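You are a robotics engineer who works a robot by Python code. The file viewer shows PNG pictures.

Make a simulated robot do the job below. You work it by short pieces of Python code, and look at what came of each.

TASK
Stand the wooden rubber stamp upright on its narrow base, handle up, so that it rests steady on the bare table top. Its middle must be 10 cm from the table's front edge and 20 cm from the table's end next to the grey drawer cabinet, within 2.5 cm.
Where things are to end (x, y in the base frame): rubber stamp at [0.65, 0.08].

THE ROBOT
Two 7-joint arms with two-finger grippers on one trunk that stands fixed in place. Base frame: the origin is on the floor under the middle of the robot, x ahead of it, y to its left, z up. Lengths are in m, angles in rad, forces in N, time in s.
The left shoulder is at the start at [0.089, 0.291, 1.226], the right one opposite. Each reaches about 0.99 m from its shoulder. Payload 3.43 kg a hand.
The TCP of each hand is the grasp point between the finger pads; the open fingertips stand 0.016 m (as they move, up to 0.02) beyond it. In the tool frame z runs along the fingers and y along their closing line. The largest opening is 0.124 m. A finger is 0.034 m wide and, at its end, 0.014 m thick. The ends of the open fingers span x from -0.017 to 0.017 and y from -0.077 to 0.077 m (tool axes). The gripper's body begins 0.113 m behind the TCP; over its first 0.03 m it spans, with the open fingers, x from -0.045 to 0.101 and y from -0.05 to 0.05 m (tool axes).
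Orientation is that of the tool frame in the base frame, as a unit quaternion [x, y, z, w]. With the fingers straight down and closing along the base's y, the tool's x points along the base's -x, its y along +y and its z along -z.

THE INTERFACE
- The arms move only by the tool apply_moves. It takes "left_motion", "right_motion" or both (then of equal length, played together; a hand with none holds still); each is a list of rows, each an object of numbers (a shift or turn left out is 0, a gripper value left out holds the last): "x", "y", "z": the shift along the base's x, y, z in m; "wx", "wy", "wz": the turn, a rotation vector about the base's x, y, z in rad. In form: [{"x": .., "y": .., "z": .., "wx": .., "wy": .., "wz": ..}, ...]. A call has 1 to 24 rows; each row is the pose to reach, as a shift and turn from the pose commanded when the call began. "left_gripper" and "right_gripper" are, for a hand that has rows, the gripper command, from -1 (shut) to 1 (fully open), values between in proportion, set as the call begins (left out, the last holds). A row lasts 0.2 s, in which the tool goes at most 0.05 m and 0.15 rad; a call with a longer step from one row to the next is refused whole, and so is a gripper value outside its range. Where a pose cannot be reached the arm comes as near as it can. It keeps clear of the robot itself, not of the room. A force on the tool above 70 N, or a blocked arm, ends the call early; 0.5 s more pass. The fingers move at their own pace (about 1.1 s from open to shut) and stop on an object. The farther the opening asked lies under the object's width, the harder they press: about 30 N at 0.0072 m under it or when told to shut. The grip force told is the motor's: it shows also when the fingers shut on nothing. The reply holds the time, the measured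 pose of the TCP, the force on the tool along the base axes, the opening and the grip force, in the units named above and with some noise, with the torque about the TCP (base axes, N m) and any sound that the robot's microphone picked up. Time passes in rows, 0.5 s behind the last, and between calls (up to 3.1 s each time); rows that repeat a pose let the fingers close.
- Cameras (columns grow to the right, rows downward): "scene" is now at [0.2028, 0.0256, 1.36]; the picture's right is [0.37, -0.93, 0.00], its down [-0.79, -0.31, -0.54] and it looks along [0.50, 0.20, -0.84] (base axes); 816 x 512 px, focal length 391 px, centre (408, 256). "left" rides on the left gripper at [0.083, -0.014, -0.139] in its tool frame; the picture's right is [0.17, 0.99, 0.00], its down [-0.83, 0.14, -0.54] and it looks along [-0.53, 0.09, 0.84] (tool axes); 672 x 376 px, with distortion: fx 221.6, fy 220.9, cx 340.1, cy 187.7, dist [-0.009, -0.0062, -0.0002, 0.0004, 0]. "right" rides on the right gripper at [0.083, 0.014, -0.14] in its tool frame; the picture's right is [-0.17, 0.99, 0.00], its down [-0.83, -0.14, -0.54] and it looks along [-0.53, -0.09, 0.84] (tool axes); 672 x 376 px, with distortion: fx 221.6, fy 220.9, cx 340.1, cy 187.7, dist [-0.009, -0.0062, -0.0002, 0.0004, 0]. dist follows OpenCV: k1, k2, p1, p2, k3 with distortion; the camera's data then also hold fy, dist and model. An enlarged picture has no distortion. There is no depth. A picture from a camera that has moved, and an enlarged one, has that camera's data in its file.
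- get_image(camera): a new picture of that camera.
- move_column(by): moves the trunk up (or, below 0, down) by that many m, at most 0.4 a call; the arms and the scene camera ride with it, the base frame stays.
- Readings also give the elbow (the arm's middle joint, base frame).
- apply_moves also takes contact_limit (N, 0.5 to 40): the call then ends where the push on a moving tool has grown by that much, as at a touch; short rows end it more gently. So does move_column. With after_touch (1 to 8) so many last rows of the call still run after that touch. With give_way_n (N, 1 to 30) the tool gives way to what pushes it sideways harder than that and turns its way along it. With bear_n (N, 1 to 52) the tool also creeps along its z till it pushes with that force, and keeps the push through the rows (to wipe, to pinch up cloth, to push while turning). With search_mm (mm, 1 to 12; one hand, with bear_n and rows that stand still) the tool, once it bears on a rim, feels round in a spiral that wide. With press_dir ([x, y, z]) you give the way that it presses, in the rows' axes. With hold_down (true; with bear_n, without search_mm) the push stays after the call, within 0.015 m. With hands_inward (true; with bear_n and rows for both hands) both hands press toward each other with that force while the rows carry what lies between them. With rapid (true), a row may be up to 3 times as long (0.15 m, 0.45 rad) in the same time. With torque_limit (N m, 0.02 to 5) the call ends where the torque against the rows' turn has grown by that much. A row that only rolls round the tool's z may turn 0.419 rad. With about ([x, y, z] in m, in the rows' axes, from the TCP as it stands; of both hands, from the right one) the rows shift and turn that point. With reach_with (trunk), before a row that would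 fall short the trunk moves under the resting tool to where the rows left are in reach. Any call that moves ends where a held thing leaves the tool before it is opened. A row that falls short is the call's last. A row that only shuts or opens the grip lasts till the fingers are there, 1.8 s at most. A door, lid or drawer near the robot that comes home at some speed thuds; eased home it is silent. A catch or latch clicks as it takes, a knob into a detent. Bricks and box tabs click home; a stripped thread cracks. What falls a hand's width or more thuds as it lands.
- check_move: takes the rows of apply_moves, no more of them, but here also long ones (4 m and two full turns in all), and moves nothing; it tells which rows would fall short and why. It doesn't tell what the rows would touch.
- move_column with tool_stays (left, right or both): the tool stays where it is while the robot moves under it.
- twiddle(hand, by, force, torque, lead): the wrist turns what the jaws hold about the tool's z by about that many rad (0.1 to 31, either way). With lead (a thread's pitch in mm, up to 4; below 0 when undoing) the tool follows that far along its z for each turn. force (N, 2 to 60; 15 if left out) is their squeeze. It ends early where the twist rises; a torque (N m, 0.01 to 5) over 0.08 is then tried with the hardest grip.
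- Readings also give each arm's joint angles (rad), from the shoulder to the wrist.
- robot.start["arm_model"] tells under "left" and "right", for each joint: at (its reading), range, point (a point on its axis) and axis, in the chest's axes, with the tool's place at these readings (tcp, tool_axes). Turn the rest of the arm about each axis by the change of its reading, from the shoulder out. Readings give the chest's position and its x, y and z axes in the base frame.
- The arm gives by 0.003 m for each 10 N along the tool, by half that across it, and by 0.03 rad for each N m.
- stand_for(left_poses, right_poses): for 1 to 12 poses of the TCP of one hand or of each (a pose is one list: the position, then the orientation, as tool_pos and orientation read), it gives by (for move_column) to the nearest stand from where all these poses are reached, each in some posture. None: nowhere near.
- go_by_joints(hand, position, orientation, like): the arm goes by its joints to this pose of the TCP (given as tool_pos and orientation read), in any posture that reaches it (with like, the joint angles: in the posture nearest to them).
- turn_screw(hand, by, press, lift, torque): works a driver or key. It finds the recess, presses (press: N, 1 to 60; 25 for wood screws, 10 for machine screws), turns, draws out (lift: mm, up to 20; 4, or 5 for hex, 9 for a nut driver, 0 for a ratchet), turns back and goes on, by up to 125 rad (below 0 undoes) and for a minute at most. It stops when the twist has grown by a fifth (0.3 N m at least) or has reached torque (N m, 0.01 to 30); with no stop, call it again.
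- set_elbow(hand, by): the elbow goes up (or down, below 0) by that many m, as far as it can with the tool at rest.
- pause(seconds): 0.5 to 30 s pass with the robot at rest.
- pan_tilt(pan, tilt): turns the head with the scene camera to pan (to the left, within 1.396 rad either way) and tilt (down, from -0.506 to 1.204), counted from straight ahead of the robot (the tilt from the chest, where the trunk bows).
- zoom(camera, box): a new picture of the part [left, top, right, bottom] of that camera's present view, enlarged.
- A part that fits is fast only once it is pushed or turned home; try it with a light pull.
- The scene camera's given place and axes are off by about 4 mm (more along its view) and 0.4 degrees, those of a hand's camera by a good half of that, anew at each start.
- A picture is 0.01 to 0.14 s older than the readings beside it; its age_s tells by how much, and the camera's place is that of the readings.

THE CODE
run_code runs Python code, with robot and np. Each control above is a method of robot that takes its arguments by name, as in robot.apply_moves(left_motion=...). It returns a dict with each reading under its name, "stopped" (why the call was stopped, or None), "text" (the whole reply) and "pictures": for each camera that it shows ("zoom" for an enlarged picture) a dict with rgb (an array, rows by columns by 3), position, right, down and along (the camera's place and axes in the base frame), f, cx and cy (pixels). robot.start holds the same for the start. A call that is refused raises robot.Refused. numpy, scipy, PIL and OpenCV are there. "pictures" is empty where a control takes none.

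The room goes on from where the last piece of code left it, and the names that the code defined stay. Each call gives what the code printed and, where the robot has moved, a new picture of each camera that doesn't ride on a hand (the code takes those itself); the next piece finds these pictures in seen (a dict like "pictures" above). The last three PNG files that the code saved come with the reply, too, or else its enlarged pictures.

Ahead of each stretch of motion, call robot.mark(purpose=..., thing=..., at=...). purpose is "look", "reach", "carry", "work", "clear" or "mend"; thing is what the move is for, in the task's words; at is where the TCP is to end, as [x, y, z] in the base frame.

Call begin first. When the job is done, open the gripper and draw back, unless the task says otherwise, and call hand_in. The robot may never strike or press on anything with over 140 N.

Request:
begin()

```text
The code runs in /workdir/runs/start0.
time_s: 0.0
left_tool_pos: [0.5433, 0.3451, 1.121]
left_orientation: [0.0, 1.0, 0.0, -0.001]
left_force: [0.2, -0.5, 0.1]
left_wrist_torque: [0.02, -0.03, -0.01]
left_gripper_width: 0.1242
left_finger_force: 0.1
left_joint angles: [2.939, 0.702, -2.126, 1.803, -1.459, 0.581, 2.532]
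left_elbow: [0.3173, 0.5181, 1.4399]
right_tool_pos: [0.559, -0.1916, 1.1592]
right_orientation: [0.0, 1.0, 0.0, 0.0]
right_force: [0.7, -0.4, -0.6]
right_wrist_torque: [-0.01, 0.01, 0.01]
right_gripper_width: 0.124
right_finger_force: 0.0
right_joint angles: [2.883, 0.38, -1.955, 1.648, -1.459, 0.686, 2.738]
right_elbow: [0.3659, -0.4044, 1.4694]
trunk travel left (down, up): [-0.381, 0.21]
chest position: [0.0722, -0.0, 1.2371]
chest axes: [[0.8494, 0.0, -0.5277], [0.0, 1.0, 0.0], [0.5277, 0.0, 0.8494]]
head pan, tilt: [0.375, 1.005]
at 0 s; pictures: scene
```

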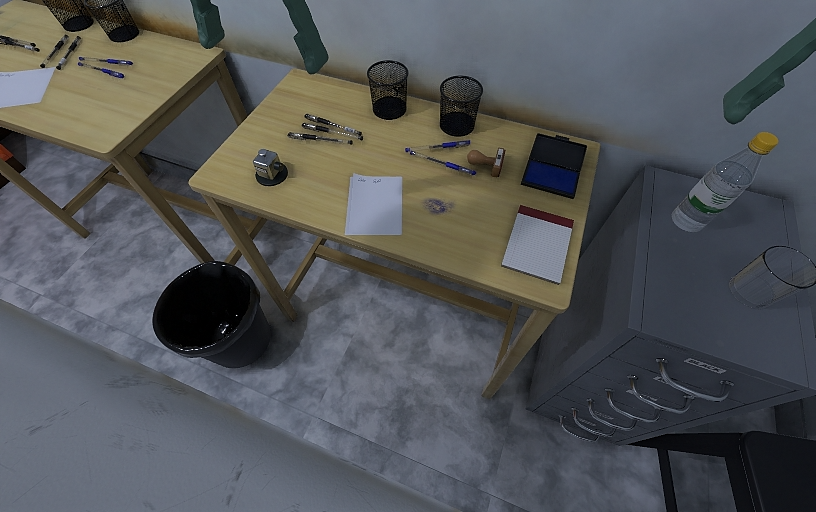

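```python
print({k:(v if k not in('pictures','text') else None) for k,v in robot.start.items()})
p=robot.start['pictures']['scene']
print({k:v for k,v in p.items() if k!='rgb'})
z1=robot.zoom(camera='scene',box=[440,120,540,200])
z2=robot.zoom(camera='scene',box=[380,100,620,330])
z3=robot.zoom(camera='scene',box=[170,40,620,420])
print({k:v for k,v in z1['pictures']['zoom'].items() if k!='rgb'}, z1['pictures']['zoom']['rgb'].shape)
```

```text
{'stopped': None, 'text': None, 'time_s': 0.0, 'left_tool_pos': [0.5433, 0.3451, 1.121], 'left_orientation': [0.0, 1.0, 0.0, -0.001], 'left_force': [0.2, -0.5, 0.1], 'left_wrist_torque': [0.02, -0.03, -0.01], 'left_gripper_width': 0.1242, 'left_finger_force': 0.1, 'left_joint angles': [2.939, 0.702, -2.126, 1.803, -1.459, 0.581, 2.532], 'left_elbow': [0.3173, 0.5181, 1.4399], 'right_tool_pos': [0.559, -0.1916, 1.1592], 'right_orientation': [0.0, 1.0, 0.0, 0.0], 'right_force': [0.7, -0.4, -0.6], 'right_wrist_torque': [-0.01, 0.01, 0.01], 'right_gripper_width': 0.124, 'right_finger_force': 0.0, 'right_joint angles': [2.883, 0.38, -1.955, 1.648, -1.459, 0.686, 2.738], 'right_elbow': [0.3659, -0.4044, 1.4694], 'trunk travel left (down, up)': [-0.381, 0.21], 'chest position': [0.0722, -0.0, 1.2371], 'chest axes': [[0.8494, 0.0, -0.5277], [0.0, 1.0, 0.0], [0.5277, 0.0, 0.8494]], 'head pan, tilt': [0.375, 1.005], 'pictures': None, 'arm_model': {'left': {'at': [2.93931, 0.7011, -2.12581, 1.80258, -1.45997, 0.58119, 2.5323], 'range': [[-1.15192, 2.96706], [-0.40143, 2.56563], [-2.56563, 2.56563], [0.03491, 2.51327], [-1.46608, 1.46608], [-2.00713, 2.00713], [-3.00197, 3.00197]], 'point': [[0.02, 0.216, 0.0], [0.02, 0.291, 0.0], [0.0377, 0.3654, 0.0864], [0.0992, 0.5183, 0.3019], [0.2665, 0.3192, 0.3965], [0.3326, 0.3444, 0.3586], [0.3616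, 0.3443, 0.3118]], 'axis': [[0.0, -1.0, 0.0], [-0.9796, 0.0, 0.201], [-0.1536, -0.645, -0.7486], [0.7643, 0.4027, -0.5038], [-0.2934, -0.4786, -0.8276], [-0.4863, 0.82, -0.3018], [-0.5269, 0.0004, 0.8499]], 'slides': [False, False, False, False, False, False, False], 'tcp': [0.4617, 0.3443, 0.1503], 'tool_axes': [[-0.8499, 0.0, -0.5269], [0.0002, 1.0, -0.0003], [0.5269, -0.0004, -0.8499]]}, 'right': {'at': [2.88328, 0.37961, -1.95529, 1.64777, -1.45997, 0.68522, 2.73929], 'range': [[-1.15192, 2.96706], [-0.40143, 2.56563], [-2.56563, 2.56563], [0.03491, 2.51327], [-1.46608, 1.46608], [-2.00713, 2.00713], [-3.00197, 3.00197]], 'point': [[0.02, -0.2161, 0.0], [0.02, -0.291, 0.0], [0.0474, -0.3338, 0.1037], [0.1258, -0.4059, 0.3531], [0.2529, -0.1718, 0.4282], [0.3254, -0.1917, 0.4001], [0.3544, -0.1917, 0.3534]], 'axis': [[0.0, -1.0, 0.0], [0.9668, 0.0, -0.2555], [0.2373, -0.3706, 0.898], [-0.8607, 0.3484, 0.3712], [0.2713, -0.3032, 0.9135], [0.3329, 0.9201, 0.2065], [0.5276, -0.0002, -0.8495]], 'slides': [False, False, False, False, False, False, False], 'tcp': [0.4547, -0.1918, 0.192], 'tool_axes': [[-0.8495, 0.0002, -0.5276], [0.0003, 1.0, 0.0], [0.5276, -0.0002, -0.8495]]}}}
{'position': array([0.2028, 0.0256, 1.36  ]), 'right': array([ 0.3658, -0.9307,  0.    ]), 'down': array([-0.7857, -0.3088, -0.5359]), 'along': array([ 0.4988,  0.196 , -0.8443]), 'f': 390.6, 'cx': 408.0, 'cy': 256.0, 'age_s': 0.052}
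{'position': array([0.2028, 0.0256, 1.36  ]), 'right': array([ 0.3658, -0.9307,  0.    ]), 'down': array([-0.7857, -0.3088, -0.5359]), 'along': array([ 0.4988,  0.196 , -0.8443]), 'f': 2500.0, 'cx': -116.8, 'cy': 870.4, 'age_s': 0.052} (512, 816, 3)
at 0 s; pictures: 002_zoom.png, 003_zoom.png, 004_zoom.png
```

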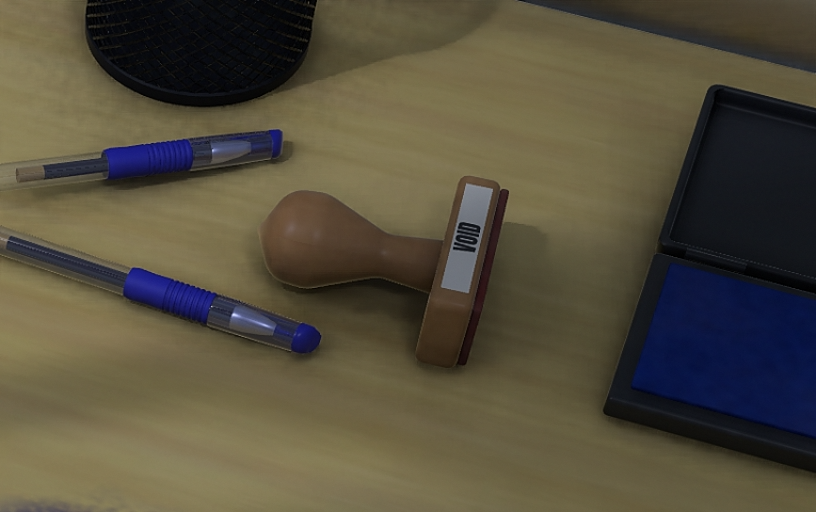

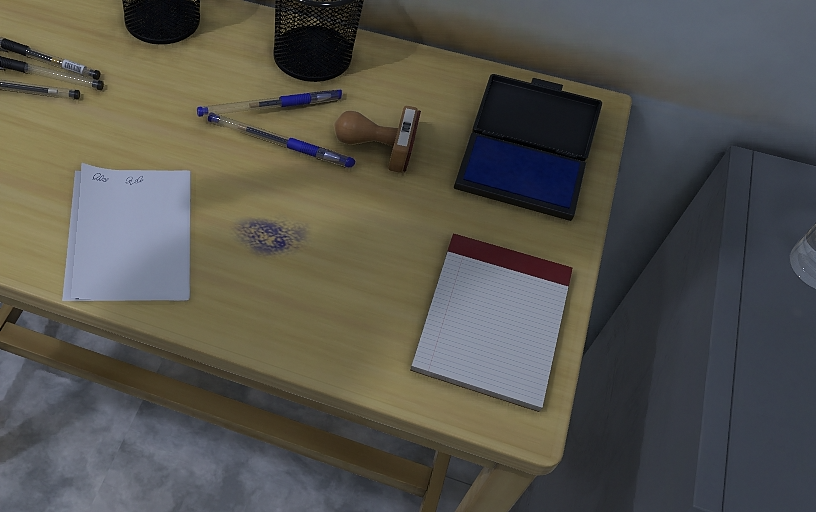

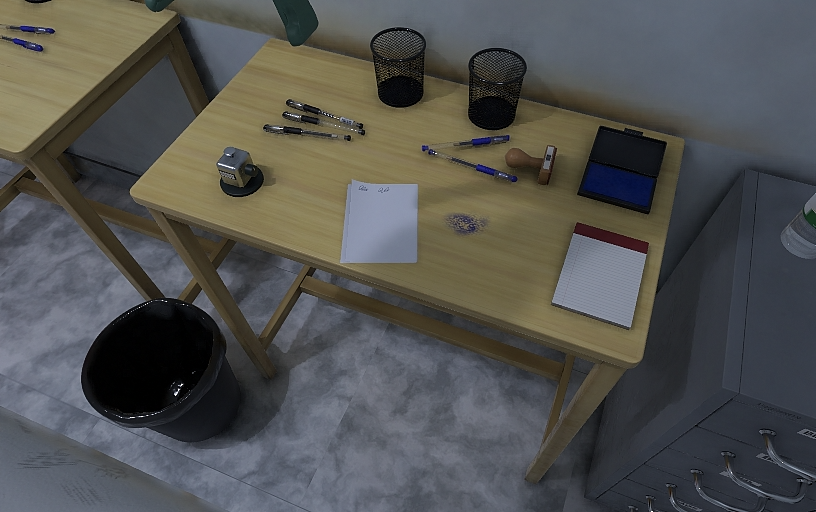

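```python
from PIL import Image
import cv2
def ray(p,u,v):
    if 'dist' in p and p.get('dist') is not None:
        K=np.array([[p['f'],0,p['cx']],[0,p.get('fy',p['f']),p['cy']],[0,0,1.]])
        a,b=cv2.undistortPoints(np.array([[[u,v]]],float),K,np.array(p['dist'],float))[0,0]
    else:
        a,b=(u-p['cx'])/p['f'],(v-p['cy'])/p['f']
    d=np.array(p['along'])+a*np.array(p['right'])+b*np.array(p['down'])
    return np.array(p['position']),d/np.linalg.norm(d)
def onz(p,u,v,z):
    o,d=ray(p,u,v); return o+d*(z-o[2])/d[2]
def proj(p,X):
    X=np.atleast_2d(X)-np.array(p['position'])
    c=np.stack([X@p['right'],X@p['down'],X@p['along']],1)
    if 'dist' in p and p.get('dist') is not None:
        K=np.array([[p['f'],0,p['cx']],[0,p.get('fy',p['f']),p['cy']],[0,0,1.]])
        return cv2.projectPoints(c,np.zeros(3),np.zeros(3),K,np.array(p['dist'],float))[0][:,0]
    return np.stack([p['cx']+p['f']*c[:,0]/c[:,2],p['cy']+p['f']*c[:,1]/c[:,2]],1)
def tri(obs):
    A=np.zeros((3,3));b=np.zeros(3);R=[]
    for p,u,v in obs:
        o,d=ray(p,u,v);M=np.eye(3)-np.outer(d,d);A+=M;b+=M@o;R.append((o,M))
    X=np.linalg.solve(A,b);return X,[float(np.linalg.norm(M@(X-o))) for o,M in R]
np.set_printoptions(precision=4,suppress=True)
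S0=robot.start['pictures']['scene']
Z1,Z2,Z3=[z['pictures']['zoom'] for z in(z1,z2,z3)]
for z in(0.6,0.65,0.7,0.72,0.75):
    print(z,[onz(Z3,u,v,z)[:2] for u,v in[(130,192),(640,362),(685,139),(272,40)]])
L0=robot.get_image(camera='left')['pictures']['left']
R0=robot.get_image(camera='right')['pictures']['right']
Image.fromarray(L0['rgb']).save('L0.png');Image.fromarray(R0['rgb']).save('R0.png')
print({k:v for k,v in R0.items() if k!='rgb'})
```

```text
0.6 [array([0.6538, 0.8195]), array([ 0.6521, -0.1609]), array([ 1.2015, -0.1659]), array([1.1927, 0.8192])]
0.65 [array([0.6241, 0.7673]), array([ 0.6226, -0.1487]), array([ 1.1358, -0.1533]), array([1.1276, 0.767 ])]
0.7 [array([0.5945, 0.715 ]), array([ 0.593 , -0.1364]), array([ 1.0701, -0.1407]), array([1.0625, 0.7147])]
0.72 [array([0.5826, 0.6941]), array([ 0.5812, -0.1315]), array([ 1.0438, -0.1356]), array([1.0364, 0.6939])]
0.75 [array([0.5648, 0.6628]), array([ 0.5634, -0.1241]), array([ 1.0044, -0.1281]), array([0.9973, 0.6625])]
{'position': array([ 0.4765, -0.1782,  1.2996]), 'right': array([0.1658, 0.9861, 0.0002]), 'down': array([ 0.8306, -0.1397,  0.5391]), 'along': array([ 0.5317, -0.0893, -0.8422]), 'f': 221.6, 'cx': 340.1, 'cy': 187.7, 'fy': 220.9, 'dist': array([-0.009 , -0.0062, -0.0002,  0.0004,  0.    ]), 'model': 'radial', 'age_s': 0.021}
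at 0 s; pictures: L0.png, R0.png
```

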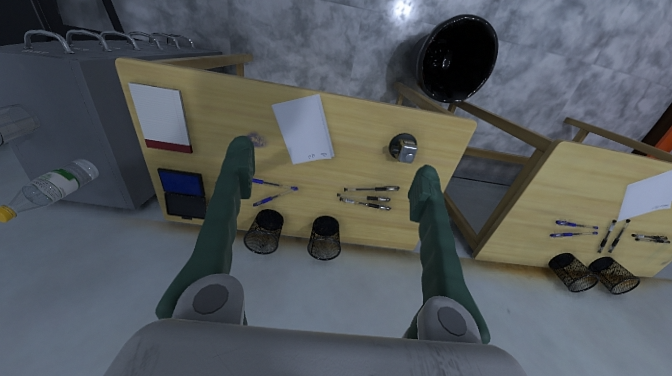

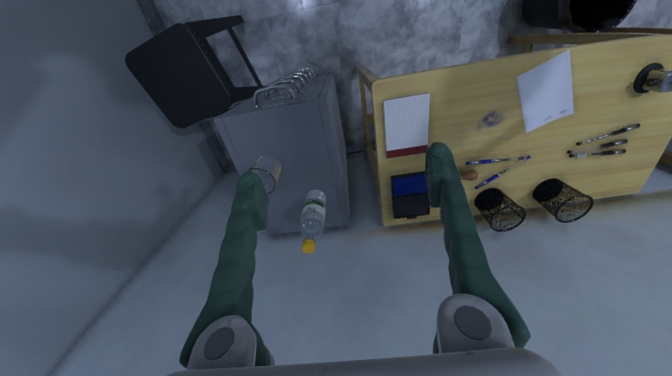

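```python
ZL=robot.zoom(camera='left',box=[110,50,350,220])['pictures']['zoom']
ZR=robot.zoom(camera='right',box=[360,40,600,210])['pictures']['zoom']
ZS=robot.zoom(camera='scene',box=[335,130,595,300])['pictures']['zoom']
for Z in (ZL,ZR,ZS):print({k:v for k,v in Z.items() if k!='rgb'},Z['rgb'].shape)
```

```text
{'position': array([0.4604, 0.3303, 1.2596]), 'right': array([-0.165 ,  0.9863,  0.0002]), 'down': array([0.8303, 0.1388, 0.5397]), 'along': array([ 0.5323,  0.0892, -0.8419]), 'f': 477.0, 'cx': 580.6, 'cy': 306.2, 'age_s': 0.021} (378, 672, 3)
{'position': array([ 0.4765, -0.1782,  1.2996]), 'right': array([0.1658, 0.9861, 0.0002]), 'down': array([ 0.8306, -0.1397,  0.5391]), 'along': array([ 0.5317, -0.0893, -0.8422]), 'f': 471.4, 'cx': 26.6, 'cy': 328.5, 'age_s': 0.021} (378, 672, 3)
{'position': array([0.2028, 0.0256, 1.36  ]), 'right': array([ 0.3658, -0.9307,  0.    ]), 'down': array([-0.7857, -0.3088, -0.5359]), 'along': array([ 0.4988,  0.196 , -0.8443]), 'f': 1176.5, 'cx': 236.3, 'cy': 379.5, 'age_s': 0.052} (512, 816, 3)
at 0 s; pictures: 007_zoom.png, 008_zoom.png, 009_zoom.png
```

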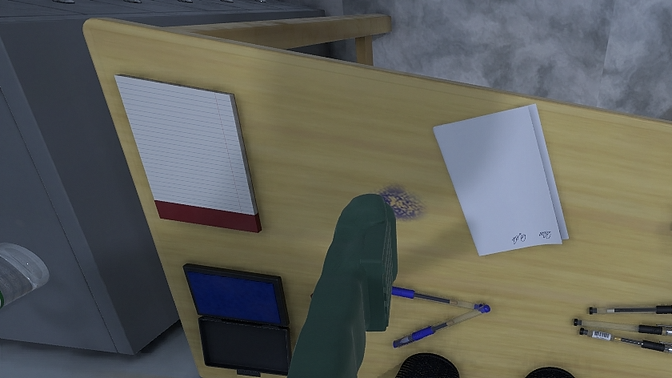

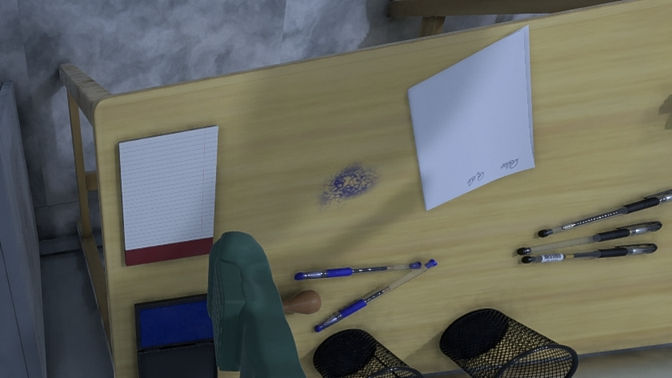

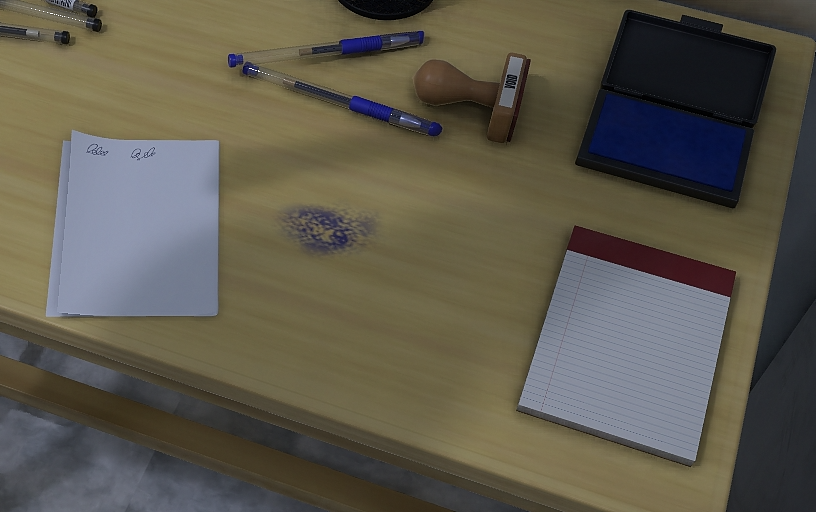

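```python
pts={'paper front right':[(ZS,218,316),(ZL,433,127),(ZR,408,90)],
'paper back right':[(ZS,218.5,140.5),(ZL,479,255.5),(ZR,427,210)],
'paper front left':[(ZS,46.5,316),(ZL,535,104),(ZR,528,26)],
'pad front left':[(ZS,518,406),(ZL,229,94),(ZR,217.5,126)],
'pad front right':[(ZS,695,460),(ZL,115,75),(ZR,119,143)],
'pad back right':[(ZS,736,271),(ZL,160,218),(ZR,126,265)],
'pen end':[(ZS,234,60),(ZL,485,309),(ZR,431,264)],
'knob':[(ZS,437,82),(ZR,307,302)]}
for k,o in pts.items():
    X,e=tri(o);print(k,X,np.round(e,4), [tri([o[i],o[j]])[0][2].round(4) for i in range(len(o)) for j in range(i)])
for z in(0.76,0.77):
    print(z,[onz(ZS,u,v,z)[:2] for u,v in[(0,312),(500,492),(740,450),(810,50)]])
```

```text
paper front right [0.5948 0.1979 0.7582] [0.0056 0.0052 0.0021] [np.float64(0.7532), np.float64(0.7688), np.float64(0.7563)]
paper back right [0.7311 0.2517 0.7604] [0.0052 0.0051 0.0018] [np.float64(0.7554), np.float64(0.7708), np.float64(0.7581)]
paper front left [0.5555 0.2972 0.7591] [0.005  0.0046 0.0015] [np.float64(0.7551), np.float64(0.7679), np.float64(0.7573)]
pad front left [0.5957 0.0054 0.7629] [0.0045 0.0052 0.0021] [np.float64(0.7612), np.float64(0.7709), np.float64(0.7604)]
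pad front right [ 0.5962 -0.0981  0.7628] [0.0052 0.0056 0.0013] [np.float64(0.7617), np.float64(0.7732), np.float64(0.759)]
pad back right [ 0.7416 -0.0988  0.7643] [0.0052 0.0055 0.0013] [np.float64(0.7624), np.float64(0.7764), np.float64(0.7608)]
pen end [0.7964 0.2651 0.7733] [0.0045 0.0051 0.0022] [np.float64(0.7689), np.float64(0.7821), np.float64(0.7714)]
knob [0.8206 0.1196 0.7844] [0.0006 0.0006] [np.float64(0.7844)]
0.76 [array([0.5497, 0.3211]), array([ 0.5416, -0.0026]), array([ 0.6193, -0.1257]), array([ 0.9783, -0.1225])]
0.77 [array([0.5439, 0.3162]), array([ 0.5359, -0.0022]), array([ 0.6123, -0.1232]), array([ 0.9653, -0.12  ])]
at 0 s; pictures: none, as the robot has not moved
```

```python
from scipy.spatial.transform import Rotation as Rot, Slerp
zt=0.76
print('knob',onz(Z1,307,239,zt+0.017))
print('neck',onz(Z1,400,258,zt+0.015),onz(Z1,437,266,zt+0.014))
print('label',[onz(Z1,u,v,zt+0.026) for u,v in[(466,184),(493,188),(470,293),(441,288)]])
print('block bottom front',[onz(Z1,u,v,zt) for u,v in[(417,362),(457,368)]])
print('pen1 tip',onz(Z1,318,340,zt+.005),onz(Z1,130,283,zt+.005),'pen2 tip',onz(Z1,280,143,zt+.005),onz(Z1,105,163,zt+.005))
print('cup base',onz(Z2,313,55,zt),onz(Z2,350,62,zt),onz(Z2,308,80,zt))
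print('inkpad',[onz(Z2,u,v,zt) for u,v in[(454,188),(492,77)]])
def pose_R(yaw,tilt):
    # yaw: direction of tool x when vertical; tilt>0 swings tool z toward that direction (camera goes up)
    h=np.array([np.cos(yaw),np.sin(yaw),0]);up=np.array([0,0,1.])
    z=-up*np.cos(tilt)+h*np.sin(tilt); x=h*np.cos(tilt)+up*np.sin(tilt)
    return Rot.from_matrix(np.stack([x,np.cross(z,x),z],1))
d=np.deg2rad
for tp in(15,25,35):
  pick=[0.83,0.12,0.786]+list(pose_R(d(102),-d(tp)).as_quat())
  for yaw in(60,30,0,-30):
    pl=[0.65,0.08,0.825]+list(pose_R(d(yaw),d(90-tp)).as_quat())
    r=robot.stand_for(left_poses=[pick,pl]);print(tp,yaw,r['text'])
```

```text
knob [0.8272 0.1212 0.777 ]
neck [0.832  0.0906 0.775 ] [0.8339 0.0785 0.774 ]
label [array([0.8613, 0.0781, 0.786 ]), array([0.8627, 0.0694, 0.786 ]), array([0.8131, 0.0645, 0.786 ]), array([0.8119, 0.0737, 0.786 ])]
block bottom front [array([0.8039, 0.0746, 0.76  ]), array([0.8061, 0.0618, 0.76  ])]
pen1 tip [0.7966 0.1068 0.765 ] [0.7987 0.1719 0.765 ] pen2 tip [0.8817 0.145  0.765 ] [0.8501 0.1981 0.765 ]
cup base [0.9337 0.1903 0.76  ] [0.9373 0.1514 0.76  ] [0.8953 0.1834 0.76  ]
inkpad [array([0.8045, 0.0129, 0.76  ]), array([0.9682, 0.0105, 0.76  ])]
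15 60 by: None
15 30 by: None
15 0 by: -0.3
15 -30 by: -0.3
25 60 by: None
25 30 by: None
25 0 by: -0.2
25 -30 by: -0.3
35 60 by: None
35 30 by: None
35 0 by: -0.2
35 -30 by: -0.3
at 0 s; pictures: scene
```

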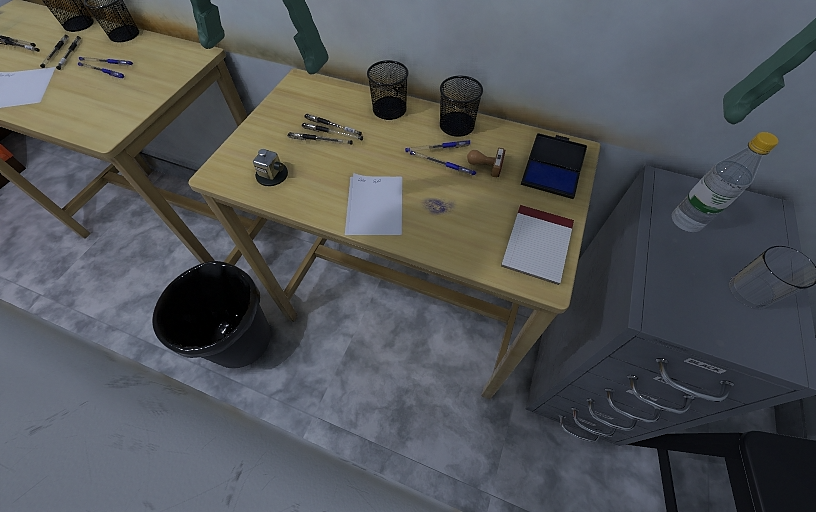

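```python
F1=robot.zoom(camera='scene',box=[700,10,816,135])['pictures']['zoom']
F2=robot.zoom(camera='scene',box=[180,0,340,100])['pictures']['zoom']
F3=robot.zoom(camera='left',box=[190,120,480,290])['pictures']['zoom']
```

```text
at 0 s; pictures: 023_zoom.png, 024_zoom.png, 025_zoom.png
```

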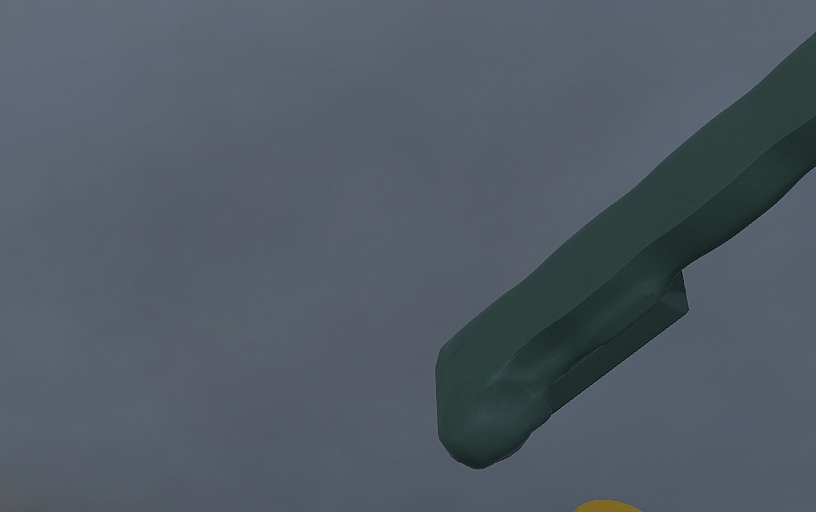

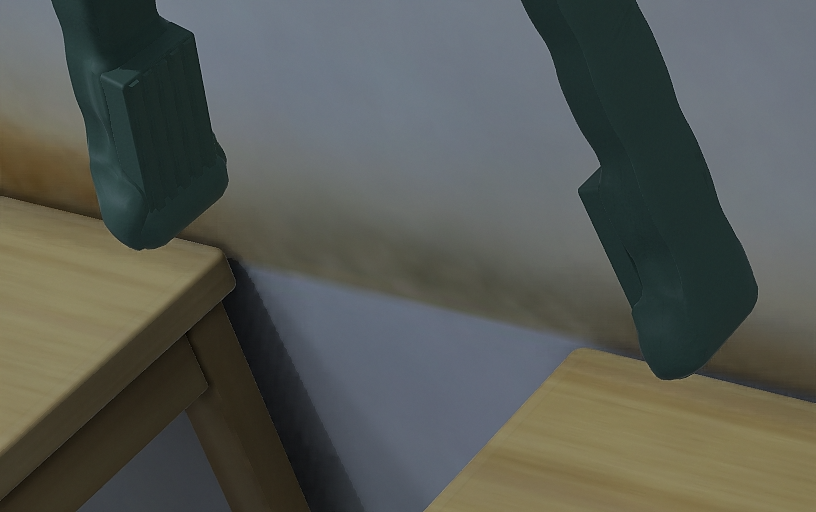

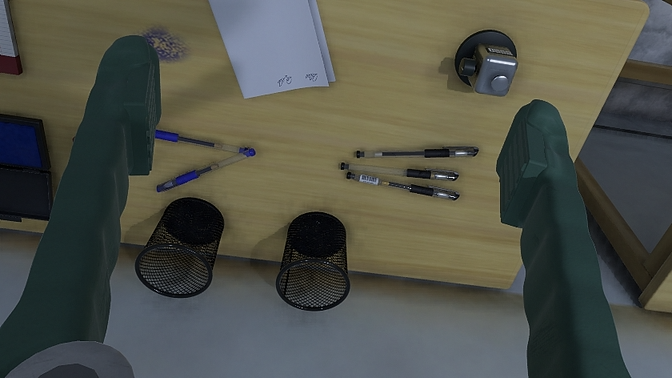

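```python
def onplane(p,u,v,P,n):
    o,dd=ray(p,u,v);n=np.array(n,float);return o+dd*((np.array(P)-o)@n)/(dd@n)
T0=np.array(robot.start['left_tool_pos']);Q0=Rot.from_quat(robot.start['left_orientation'])
for uv in[(123,88),(193,35),(215,160),(147,210),(140,249),(160,246),(228,185),(227,160)]:
    print(uv,Q0.inv().apply(onplane(F2,*uv,T0+[0,0.062,0],[0,1,0])-T0))
for uv in[(148,135),(150,173),(160,115),(158,60),(145,38)]:
    print(uv,Q0.inv().apply(onplane(F3,*uv,T0+[0,-0.062,0],[0,1,0])-T0))
F4=robot.zoom(camera='scene',box=[185,0,245,55])['pictures']['zoom']
im=np.clip((F4['rgb']/255.)**0.7*1.8*255,0,255).astype(np.uint8).copy()
for zz in(-0.02,-0.01,0,0.01,0.016):
    a=proj(F4,T0+Q0.apply([[-0.017,0.062,zz],[0.017,0.062,zz]])).astype(int)
    cv2.line(im,tuple(map(int,a[0])),tuple(map(int,a[1])),(255,0,0) if zz==0 else (255,255,0),1)
Image.fromarray(im).save('f.png')
for tp in(15,20,25):
  pick=[0.835,0.085,0.788]+list(pose_R(d(96),-d(tp)).as_quat())
  print('pick',tp,robot.stand_for(left_poses=[pick])['text'])
  for yaw in(15,0,-15,-30,-45,-60,-75,-90):
    pl=[0.65,0.08,0.788]+list(pose_R(d(yaw),d(90-tp)).as_quat())
    r=robot.stand_for(left_poses=[pl]);print(tp,yaw,r['text'])
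```

```text
(123, 88) [-0.0049  0.062  -0.0125]
(193, 35) [-0.0301  0.062  -0.0125]
(215, 160) [-0.0224  0.062   0.0115]
(147, 210) [0.0026 0.062  0.0105]
(140, 249) [0.009  0.062  0.0161]
(160, 246) [0.0032 0.062  0.0185]
(228, 185) [-0.0234  0.062   0.0178]
(227, 160) [-0.026   0.062   0.0132]
(148, 135) [-0.0017 -0.062  -0.0121]
(150, 173) [-0.0158 -0.062  -0.0124]
(160, 115) [-0.001  -0.062  -0.0008]
(158, 60) [ 0.0179 -0.062  -0.0002]
(145, 38) [ 0.0283 -0.062  -0.0097]
pick 15 by: None
15 15 by: 0.0
15 0 by: 0.0
15 -15 by: 0.0
15 -30 by: 0.0
15 -45 by: 0.0
15 -60 by: 0.0
15 -75 by: -0.1
15 -90 by: -0.2
pick 20 by: -0.3
20 15 by: 0.0
20 0 by: 0.0
20 -15 by: 0.0
20 -30 by: 0.0
20 -45 by: 0.0
20 -60 by: 0.0
20 -75 by: -0.1
20 -90 by: -0.2
pick 25 by: -0.3
25 15 by: 0.0
25 0 by: 0.0
25 -15 by: 0.0
25 -30 by: 0.0
25 -45 by: 0.0
25 -60 by: 0.0
25 -75 by: -0.1
25 -90 by: -0.1
at 0 s; pictures: scene, f.png
```

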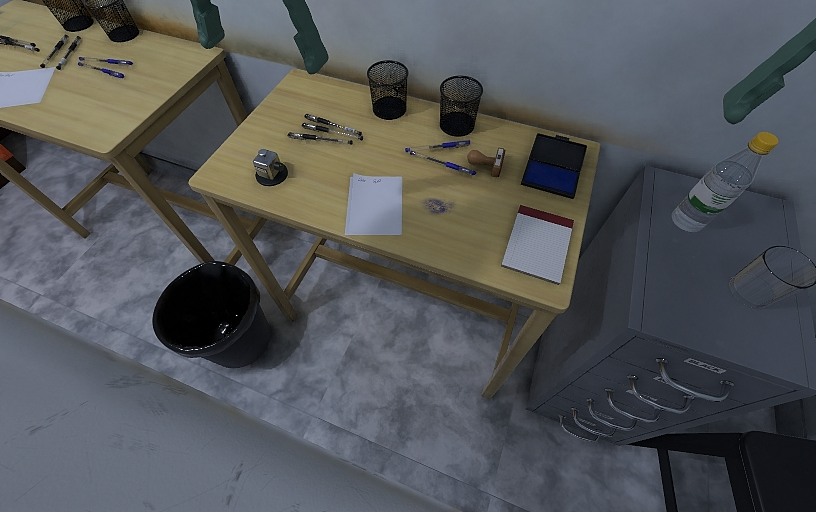

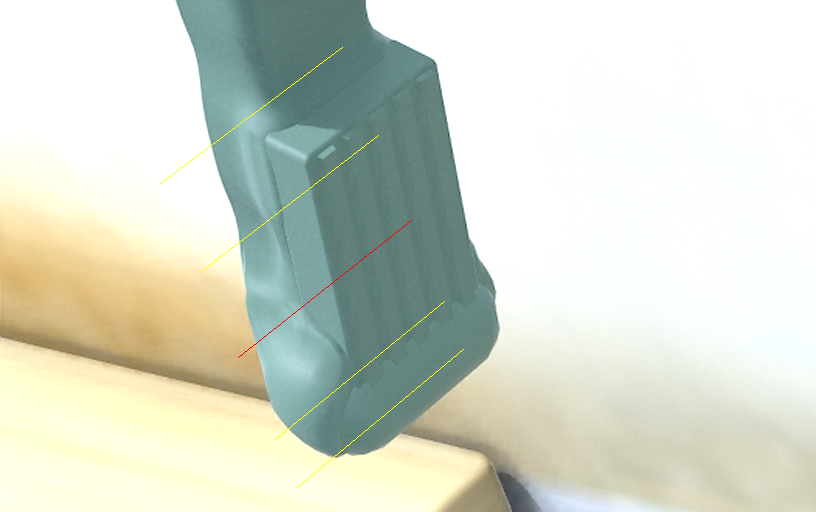

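```python
CS=robot.zoom(camera='scene',box=[540,110,816,410])['pictures']['zoom']
CR=robot.zoom(camera='right',box=[190,55,420,265])['pictures']['zoom']
F5=robot.zoom(camera='left',box=[390,155,470,235])['pictures']['zoom']
```

```text
at 0 s; pictures: 055_zoom.png, 056_zoom.png, 057_zoom.png
```

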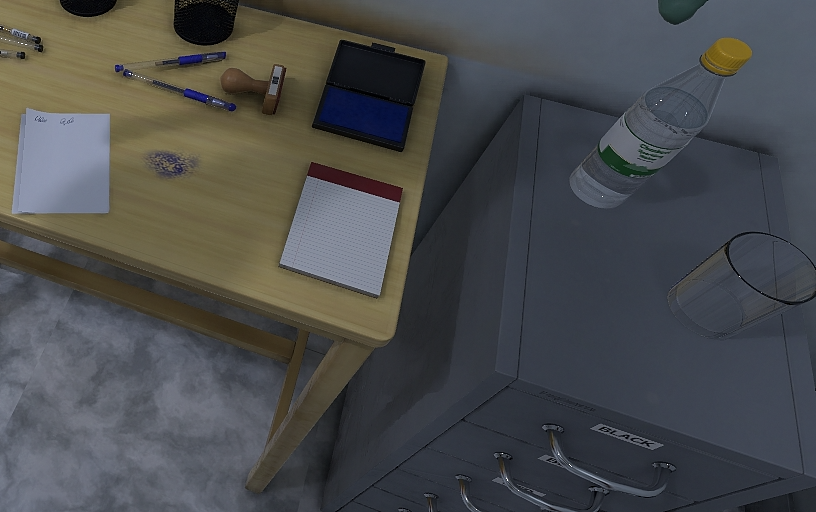

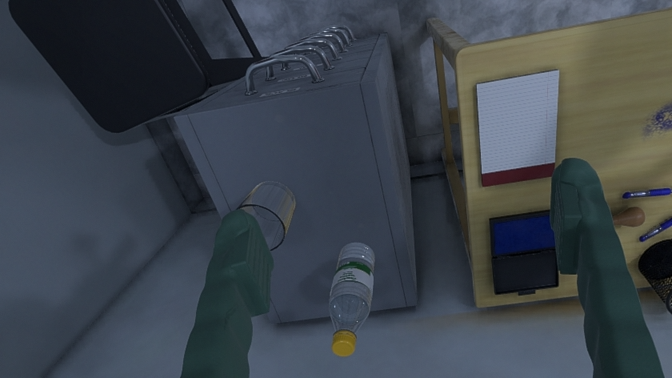

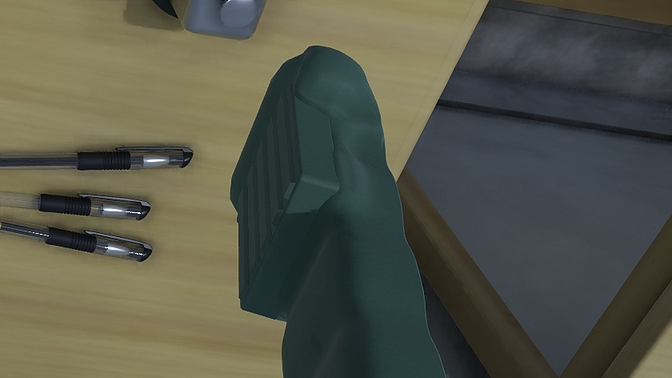

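```python
for k,o in {'cab front left':[(CS,496,371),(CR,361,80)],'cab back left':[(CS,525,95),(CR,417,306)],'cap':[(CS,728,52),(CR,343,346)],'glass rim':[(CS,775,267),(CR,262,227)]}.items():print(k,tri(o))
for k,o in {'pad top +x':[(F4,310,162),(F5,303,178)],'pad top -x':[(F4,436,62),(F5,241,307)],'pad low +x':[(F4,355,385),(F5,294,92)],'pad low -x':[(F4,480,292),(F5,236,200)]}.items():
    X,e=tri(o);print(k,Q0.inv().apply(X-T0),e)
print('cup rim',tri([(S0,461,88),(R0,508,218),(L0,261,241)]))
print('wall/back', onz(CS,447,55,0.76))
```

```text
cab front left (array([ 0.5788, -0.2422,  0.722 ]), [0.007908264231576465, 0.007908264231576576])
cab back left (array([ 0.9846, -0.2312,  0.7381]), [0.001873988298545631, 0.0018739882985456327])
cap (array([ 0.8551, -0.3177,  0.9405]), [0.0007975571795892297, 0.0007975571795893006])
glass rim (array([ 0.7164, -0.4144,  0.8358]), [0.004488731417576471, 0.004488731417576387])
pad top +x [ 0.0108  0.049  -0.0208] [0.0031915512386389553, 0.0031915512386390494]
pad top -x [-0.0138  0.0492 -0.0202] [0.0031895095141908037, 0.003189509514190953]
pad low +x [0.0106 0.0568 0.0064] [0.0029325330569687762, 0.0029325330569689133]
pad low -x [-0.0119  0.0547  0.0064] [0.0033253957525624235, 0.003325395752562496]
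cup rim (array([0.9242, 0.1945, 0.8531]), [0.006809137778532967, 0.001624413071778025, 0.007870068439621607])
wall/back [ 0.9938 -0.1234  0.76  ]
at 0 s; pictures: none, as the robot has not moved
```

```python
def row(dp,dR):
    w=dR.as_rotvec();return dict(x=float(dp[0]),y=float(dp[1]),z=float(dp[2]),wx=float(w[0]),wy=float(w[1]),wz=float(w[2]))
tp=22
Rp=pose_R(d(96),-d(tp));Pp=np.array([0.835,0.085,0.787])
print(robot.check_move(left_motion=[row(Pp-T0,Rp*Q0.inv())])['text'])
pick=list(Pp)+list(Rp.as_quat())
hov=list(Pp+[-0.003,0.025,0.07])+list(Rp.as_quat())
for yaw in(15,0,-15,-30,-45,-60):
    pl=[0.65,0.08,0.788]+list(pose_R(d(yaw),d(90-tp)).as_quat())
    r=robot.stand_for(left_poses=[hov,pick,pl]);print(tp,yaw,r['text'])
for dx in(-0.03,-0.02,-0.01,0.01,0.02,0.03,0.05):
    print(dx,robot.stand_for(left_poses=[list(Pp+[dx,0,0])+list(Rp.as_quat())])['text'])
AM=robot.start['arm_model']['left']
def fk(q,chest):
    R=np.eye(3);t=np.zeros(3);pts=[]
    for i in range(7):
        Ri=Rot.from_rotvec(np.array(AM['axis'][i])*(q[i]-AM['at'][i])).as_matrix();p=np.array(AM['point'][i])
        pts.append(R@p+t);t=t+R@(p-Ri@p);R=R@Ri
    C=np.array(chest['chest axes']).T;c=np.array(chest['chest position'])
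    return c+C@(R@np.array(AM['tcp'])+t),Rot.from_matrix(C@R@np.array(AM['tool_axes']).T),[c+C@p for p in pts]
a,b,c=fk(robot.start['left_joint angles'],robot.start);print(a,b.as_quat(),c)
```

```text
left hand would fall short: row 1 (row 1: joint 3 at its end (1 is at the shoulder); short by 0.047 m and 0.14 rad; the last pose is in reach with the trunk moved by -0.1 m; with reach_with the robot looks for a place from which the rows are in reach)
22 15 by: None
22 0 by: -0.3
22 -15 by: -0.3
22 -30 by: -0.3
22 -45 by: -0.3
22 -60 by: -0.3
-0.03 by: -0.3
-0.02 by: -0.3
-0.01 by: -0.3
0.01 by: -0.3
0.02 by: -0.3
0.03 by: None
0.05 by: None
[0.5437 0.3443 1.1208] [ 0.0002  1.     -0.0007 -0.0005] [array([0.0892, 0.216 , 1.2265]), array([0.0892, 0.291 , 1.2265]), array([0.1498, 0.3655, 1.2905]), array([0.3157, 0.5186, 1.441 ]), array([0.5078, 0.3196, 1.433 ]), array([0.5439, 0.3447, 1.3659]), array([0.5439, 0.3445, 1.3108])]
at 0 s; pictures: scene
```

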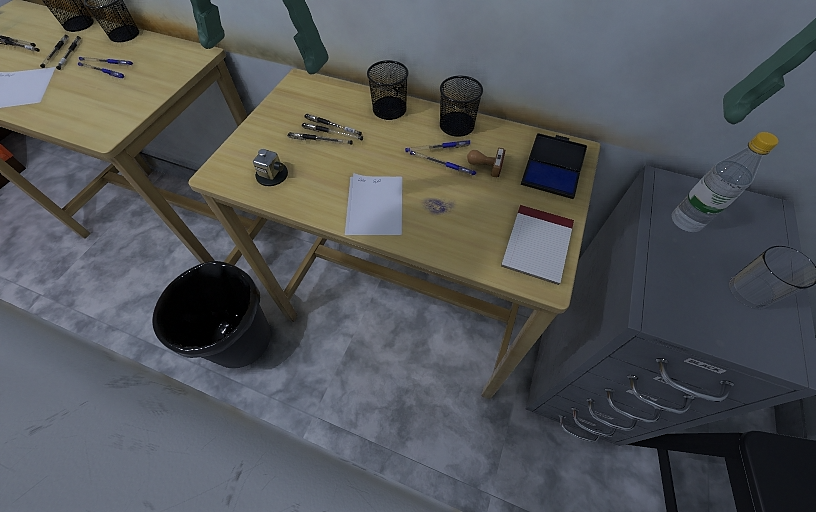

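```python
from scipy.optimize import least_squares, minimize
lo,hi=np.array(AM['range']).T
def ik_margin(P,Rr,chest,q0):
    def con(v):
        a,b,_=fk(v[:7],chest);return np.r_[a-P,0.3*(b*Rr.inv()).as_rotvec()]
    r=minimize(lambda v:-v[7],np.r_[q0,0],constraints=[{'type':'eq','fun':con},{'type':'ineq','fun':lambda v:np.r_[v[:7]-lo-v[7],hi-v[:7]-v[7]]}],method='SLSQP',options={'maxiter':60})
    return r.x[7],r.x[:7],np.linalg.norm(con(r.x))
for by in(-0.1,-0.15,-0.2,-0.25,-0.3):
    ch={'chest axes':robot.start['chest axes'],'chest position':np.array(robot.start['chest position'])+[0,0,by]}
    m,q,e=ik_margin(Pp,Rp,ch,np.array([2.4,0.2,-2,1,-1,0.6,1]));print(by,'pick',round(m,3),q.round(2),round(e,4),fk(q,ch)[2][3])
    for yaw in(0,-20,-40,-60):
        m2,q2,e=ik_margin(np.array([0.64,0.08,0.788]),pose_R(d(yaw),d(90-tp)),ch,q);print('   ',yaw,round(m2,3),q2.round(2),round(e,4),fk(q2,ch)[2][3])
```

```text
-0.1 pick -120606649548521.3 [ 2.02 -0.14 -2.78  0.09 -0.    1.25  1.76] 0.0129 [0.4633 0.2274 1.0552]
    0 -2.595 [ 1.91  0.14 -5.16 -1.62  0.58  1.39  2.59] 0.0 [0.461  0.3714 1.0606]
    -20 -1.734 [ 1.13  0.4  -4.3  -1.7  -0.35  0.77  0.68] 0.0 [0.2643 0.4673 0.8311]
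    -40 -1.603 [ 1.03 -0.64 -2.19 -1.57  1.12  1.09 -0.5 ] 0.0 [0.2073 0.0398 0.8582]
    -60 -1.028 [ 1.5  -0.35 -1.63 -0.99  2.49  1.57  0.44] 0.0 [0.3711 0.128  0.9191]
-0.15 pick -68881818207610.48 [ 2.13 -0.13 -2.77  0.17 -0.01  1.3   1.78] 0.0074 [0.4694 0.2305 1.0471]
    0 -2.158 [ 1.68 -0.1  -4.72 -1.36 -3.62  1.7  -2.04] 0.0 [0.4382 0.2857 0.9115]
    -20 -1.524 [ 1.51 -0.74 -1.86 -1.44 -2.99  2.15 -4.53] 0.0 [0.2993 0.0096 0.916 ]
    -40 -1.761 [ 1.55 -0.95 -1.6  -1.73  0.38  1.4   4.76] 0.0 [ 0.2542 -0.0408  0.9681]
    -60 -1.23 [ 1.81 -0.44 -1.62 -1.2  -2.26  1.33  2.21] 0.0 [0.4063 0.0974 0.9716]
-0.2 pick -49681391786501.54 [ 2.19 -0.13 -2.76  0.17 -0.01  1.37  1.8 ] 0.0021 [0.4705 0.2308 1.0193]
    0 -1.986 [ 1.8   0.16 -4.55 -1.7   1.3   1.49  2.72] 0.0 [0.4421 0.3854 0.9015]
    -20 -1.895 [ 0.77 -0.44 -3.25 -1.86 -0.06  0.98 -0.48] 0.0 [0.1335 0.129  0.6789]
    -40 -1.732 [ 2.04 -0.8  -1.44 -1.7  -1.44  1.27 -3.21] 0.0 [ 0.3333 -0.0076  1.0086]
    -60 -1.295 [ 1.42  0.15 -3.86 -1.26 -2.4   2.88 -2.42] 0.0 [0.3593 0.3712 0.7625]
-0.25 pick -175566521827421.38 [ 2.24 -0.12 -2.75  0.16  0.01  1.43  1.84] 0.0048 [0.4705 0.2318 0.9908]
    0 -20.401 [ -7.66  -3.    -7.7  -20.37   9.42  14.05  10.85] 0.0 [0.4478 0.2691 0.8352]
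    -20 -33.355 [-11.69  -6.85  -9.54 -33.32  12.23  19.95  11.8 ] 0.0 [0.1625 0.089  0.6558]
    -40 -1.574 [ 1.68 -0.55 -2.   -1.54  3.04  1.51  1.61] 0.0 [0.3647 0.0635 0.8302]
    -60 -1.301 [ 1.69 -0.36 -2.02 -1.27  2.77  1.26  1.2 ] 0.0 [0.4001 0.1295 0.8142]
-0.3 pick -128206230753457.36 [ 2.31 -0.12 -2.74  0.17 -0.    1.48  1.85] 0.0097 [0.4688 0.2338 0.9681]
    0 -1.651 [ 1.4  -0.77 -2.67 -1.62  2.49  2.36  1.87] 0.0012 [0.2693 0.0134 0.7275]
    -20 -15.044 [-16.2   -0.47 -15.7  -10.38   9.49  10.74   9.59] 0.0 [0.4012 0.1154 1.071 ]
    -40 -1.622 [ 1.74 -0.52 -2.21 -1.59  3.09  1.42  1.91] 0.0 [0.3778 0.0759 0.7868]
    -60 -1.735 [ 1.6  -0.74 -2.21 -1.7  -0.14  1.92 -1.53] 0.0 [0.311  0.0136 0.7751]
at 0 s; pictures: none, as the robot has not moved
```

```python
robot.mark(purpose='reach',thing='wooden rubber stamp',at=[0.835,0.085,0.787])
st=robot.move_column(by=-0.15);print(st['text'])
def cur(st):return np.array(st['left_tool_pos']),Rot.from_quat(st['left_orientation'])
T,Q=cur(st)
print(robot.check_move(left_motion=[row(Pp+[-0.003,0.025,0.07]-T,Rp*Q.inv()),row(Pp-T,Rp*Q.inv()),row(Pp+[0.01,0,-0.005]-T,Rp*Q.inv())])['text'])
print(robot.stand_for(left_poses=[hov,pick])['text'])
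```

```text
time_s: 2.4
left_tool_pos: [0.5543, 0.3448, 0.9292]
left_orientation: [0.0, 0.999, -0.001, -0.053]
left_force: [0.2, -0.3, 1.2]
left_wrist_torque: [0.02, -0.02, -0.04]
left_gripper_width: 0.1242
left_finger_force: 0.0
left_joint angles: [2.955, 0.709, -2.119, 1.815, -1.463, 0.578, 2.539]
left_elbow: [0.3653, 0.5204, 1.268]
right_tool_pos: [0.5658, -0.1914, 0.9939]
right_orientation: [0.0, 1.0, 0.002, -0.018]
right_force: [0.5, 0.5, -0.1]
right_wrist_torque: [0.02, 0.03, 0.0]
right_gripper_width: 0.124
right_finger_force: 0.1
right_joint angles: [2.958, 0.419, -1.908, 1.735, -1.461, 0.663, 2.806]
right_elbow: [0.4016, -0.4199, 1.3098]
trunk travel left (down, up): [-0.231, 0.36]
chest position: [0.1015, -0.0009, 1.0953]
chest axes: [[0.7791, 0.0, -0.6269], [0.0, 1.0, 0.0001], [0.6269, -0.0001, 0.7791]]
head pan, tilt: [0.375, 1.005]
the left hand was carried 0.012 m aside
every row is in reach
by: -0.1
at 2 s; pictures: scene
```

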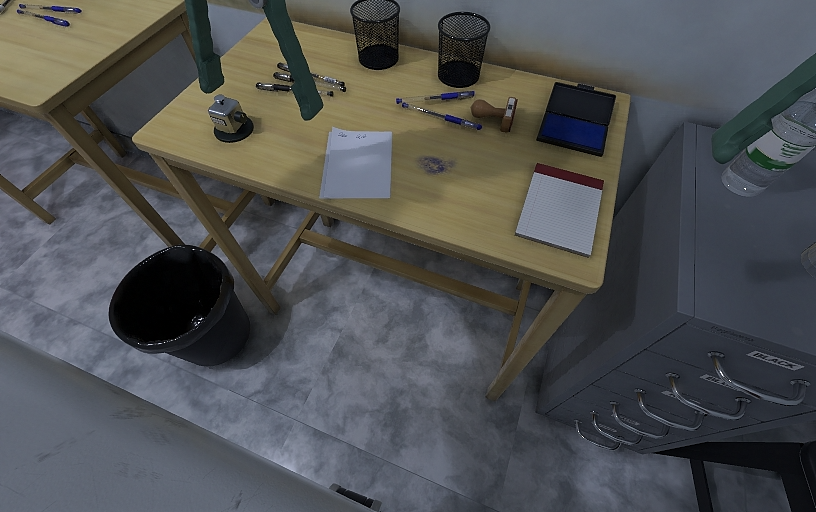

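```python
S1=seen['scene']
for yaw in(15,0,-15,-30,-45,-60,-84):
    rows=[row(Pp+[-0.003,0.025,0.07]-T,Rp*Q.inv()),row(Pp-T,Rp*Q.inv()),row(Pp+[0,0,0.06]-T,Rp*Q.inv())]
    Pl=np.array([0.64,0.085,0.788])
    for s in np.linspace(0,1,9)[1:]:
        rows.append(row(Pp*(1-s)+Pl*s+[0,0,0.06]-T,pose_R(d(96*(1-s)+yaw*s),d(90*s-tp))*Q.inv()))
    Rl=pose_R(d(yaw),d(90-tp))
    rows.append(row(Pl-T,Rl*Q.inv()))
    rows.append(row(Pl-0.08*Rl.apply([0,0,1])+[0,0,0.05]-T,Rl*Q.inv()))
    try:print(yaw,robot.check_move(left_motion=rows)['text'])
    except robot.Refused as e:print(yaw,e)
def ik(P,Rr,chest,q0,w=0.002):
    def f(q):
        a,b,_=fk(q,chest);return np.r_[a-P,0.3*(b*Rr.inv()).as_rotvec(),w*(q-q0)]
    r=least_squares(f,np.clip(q0,lo+1e-3,hi-1e-3),bounds=(lo,hi));return r.x,np.linalg.norm(r.fun[:6])
q,e=ik(Pp,Rp,st,np.array(st['left_joint angles']));print(q,e,fk(q,st)[2][3])
for yaw in(0,-30,-60):
    q2,e=ik(Pl,pose_R(d(yaw),d(90-tp)),st,q);print(yaw,q2,e,fk(q2,st)[2][3:])
A1=robot.zoom(camera='scene',box=[430,75,560,155])['pictures']['zoom']
A2=robot.zoom(camera='scene',box=[380,60,650,310])['pictures']['zoom']
for c in('left','right'):
    p=robot.get_image(camera=c)['pictures'][c];print(c,proj(p,[0.832,0.09,0.775]));globals()['H_'+c]=p
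```

```text
15 left hand would fall short: row 4, 5, 6, 7, 8, 9, 10, 11, 12, 13 (row 4: the arm would meet the robot's body; short by 0.016 m and 0.175 rad; the last pose is in reach with the trunk moved by 0.15 m; with reach_with the robot looks for a place from which the rows are in reach)
0 left hand would fall short: row 4, 5, 6, 7, 8, 9, 10, 11, 12, 13 (row 4: the arm would meet the robot's body; short by 0.016 m and 0.192 rad; another posture of the arm reaches the last pose; with reach_with the robot looks for a place from which the rows are in reach)
-15 left hand would fall short: row 4, 5, 6, 7, 8, 9, 10, 11, 12, 13 (row 4: joint 3 at its end (1 is at the shoulder); short by 0.016 m and 0.209 rad; another posture of the arm reaches the last pose; with reach_with the robot looks for a place from which the rows are in reach)
-30 left hand would fall short: row 4, 5, 6, 7, 8, 9, 10, 11, 12, 13 (row 4: joint 3 at its end (1 is at the shoulder); short by 0.017 m and 0.244 rad; another posture of the arm reaches the last pose; with reach_with the robot looks for a place from which the rows are in reach)
-45 left hand would fall short: row 4, 5, 6, 7, 8, 9, 10, 11, 12, 13 (row 4: joint 3 at its end (1 is at the shoulder); short by 0.017 m and 0.262 rad; another posture of the arm reaches the last pose; with reach_with the robot looks for a place from which the rows are in reach)
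-60 left hand would fall short: row 4, 5, 6, 7, 8, 9, 10, 11, 12, 13 (row 4: joint 3 at its end (1 is at the shoulder); short by 0.014 m and 0.279 rad; another posture of the arm reaches the last pose; with reach_with the robot looks for a place from which the rows are in reach)
-84 left hand would fall short: row 4, 5, 6, 7, 8, 9, 10, 11, 12, 13 (row 4: joint 3 at its end (1 is at the shoulder); short by 0.018 m and 0.332 rad; another posture of the arm reaches the last pose; with reach_with the robot looks for a place from which the rows are in reach)
[ 2.4204 -0.0376 -2.5656  0.6103 -0.3729  1.0378  1.4625] 0.00014179358291080386 [0.4999 0.2581 1.122 ]
0 [ 2.6116 -0.4014 -2.544   2.0658 -1.4661 -0.9007  1.2152] 0.012386229319804624 [array([0.451 , 0.123 , 1.1813]), array([0.3856, 0.0299, 0.929 ]), array([0.4229, 0.0883, 0.8886]), array([0.4732, 0.0878, 0.8663])]
-30 [ 2.3724  0.4945 -2.5656  2.1822  0.7502 -0.9725 -1.6861] 0.0002662273944118624 [array([0.4647, 0.4573, 1.099 ]), array([0.4376, 0.2782, 0.8898]), array([0.4435, 0.1987, 0.8799]), array([0.4877, 0.1732, 0.8593])]
-60 [ 2.4541  0.6688 -2.5656  1.98    0.4995 -0.1565 -1.6732] 0.00010034619643501211 [array([0.4287, 0.5149, 1.1203]), array([0.5003, 0.3521, 0.9083]), array([0.5266, 0.2819, 0.8798]), array([0.5521, 0.2376, 0.8592])]
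left [[175.7862 262.6846]]
right [[494.6754 220.5716]]
at 2 s; pictures: scene, 084_zoom.png, 085_zoom.png
```

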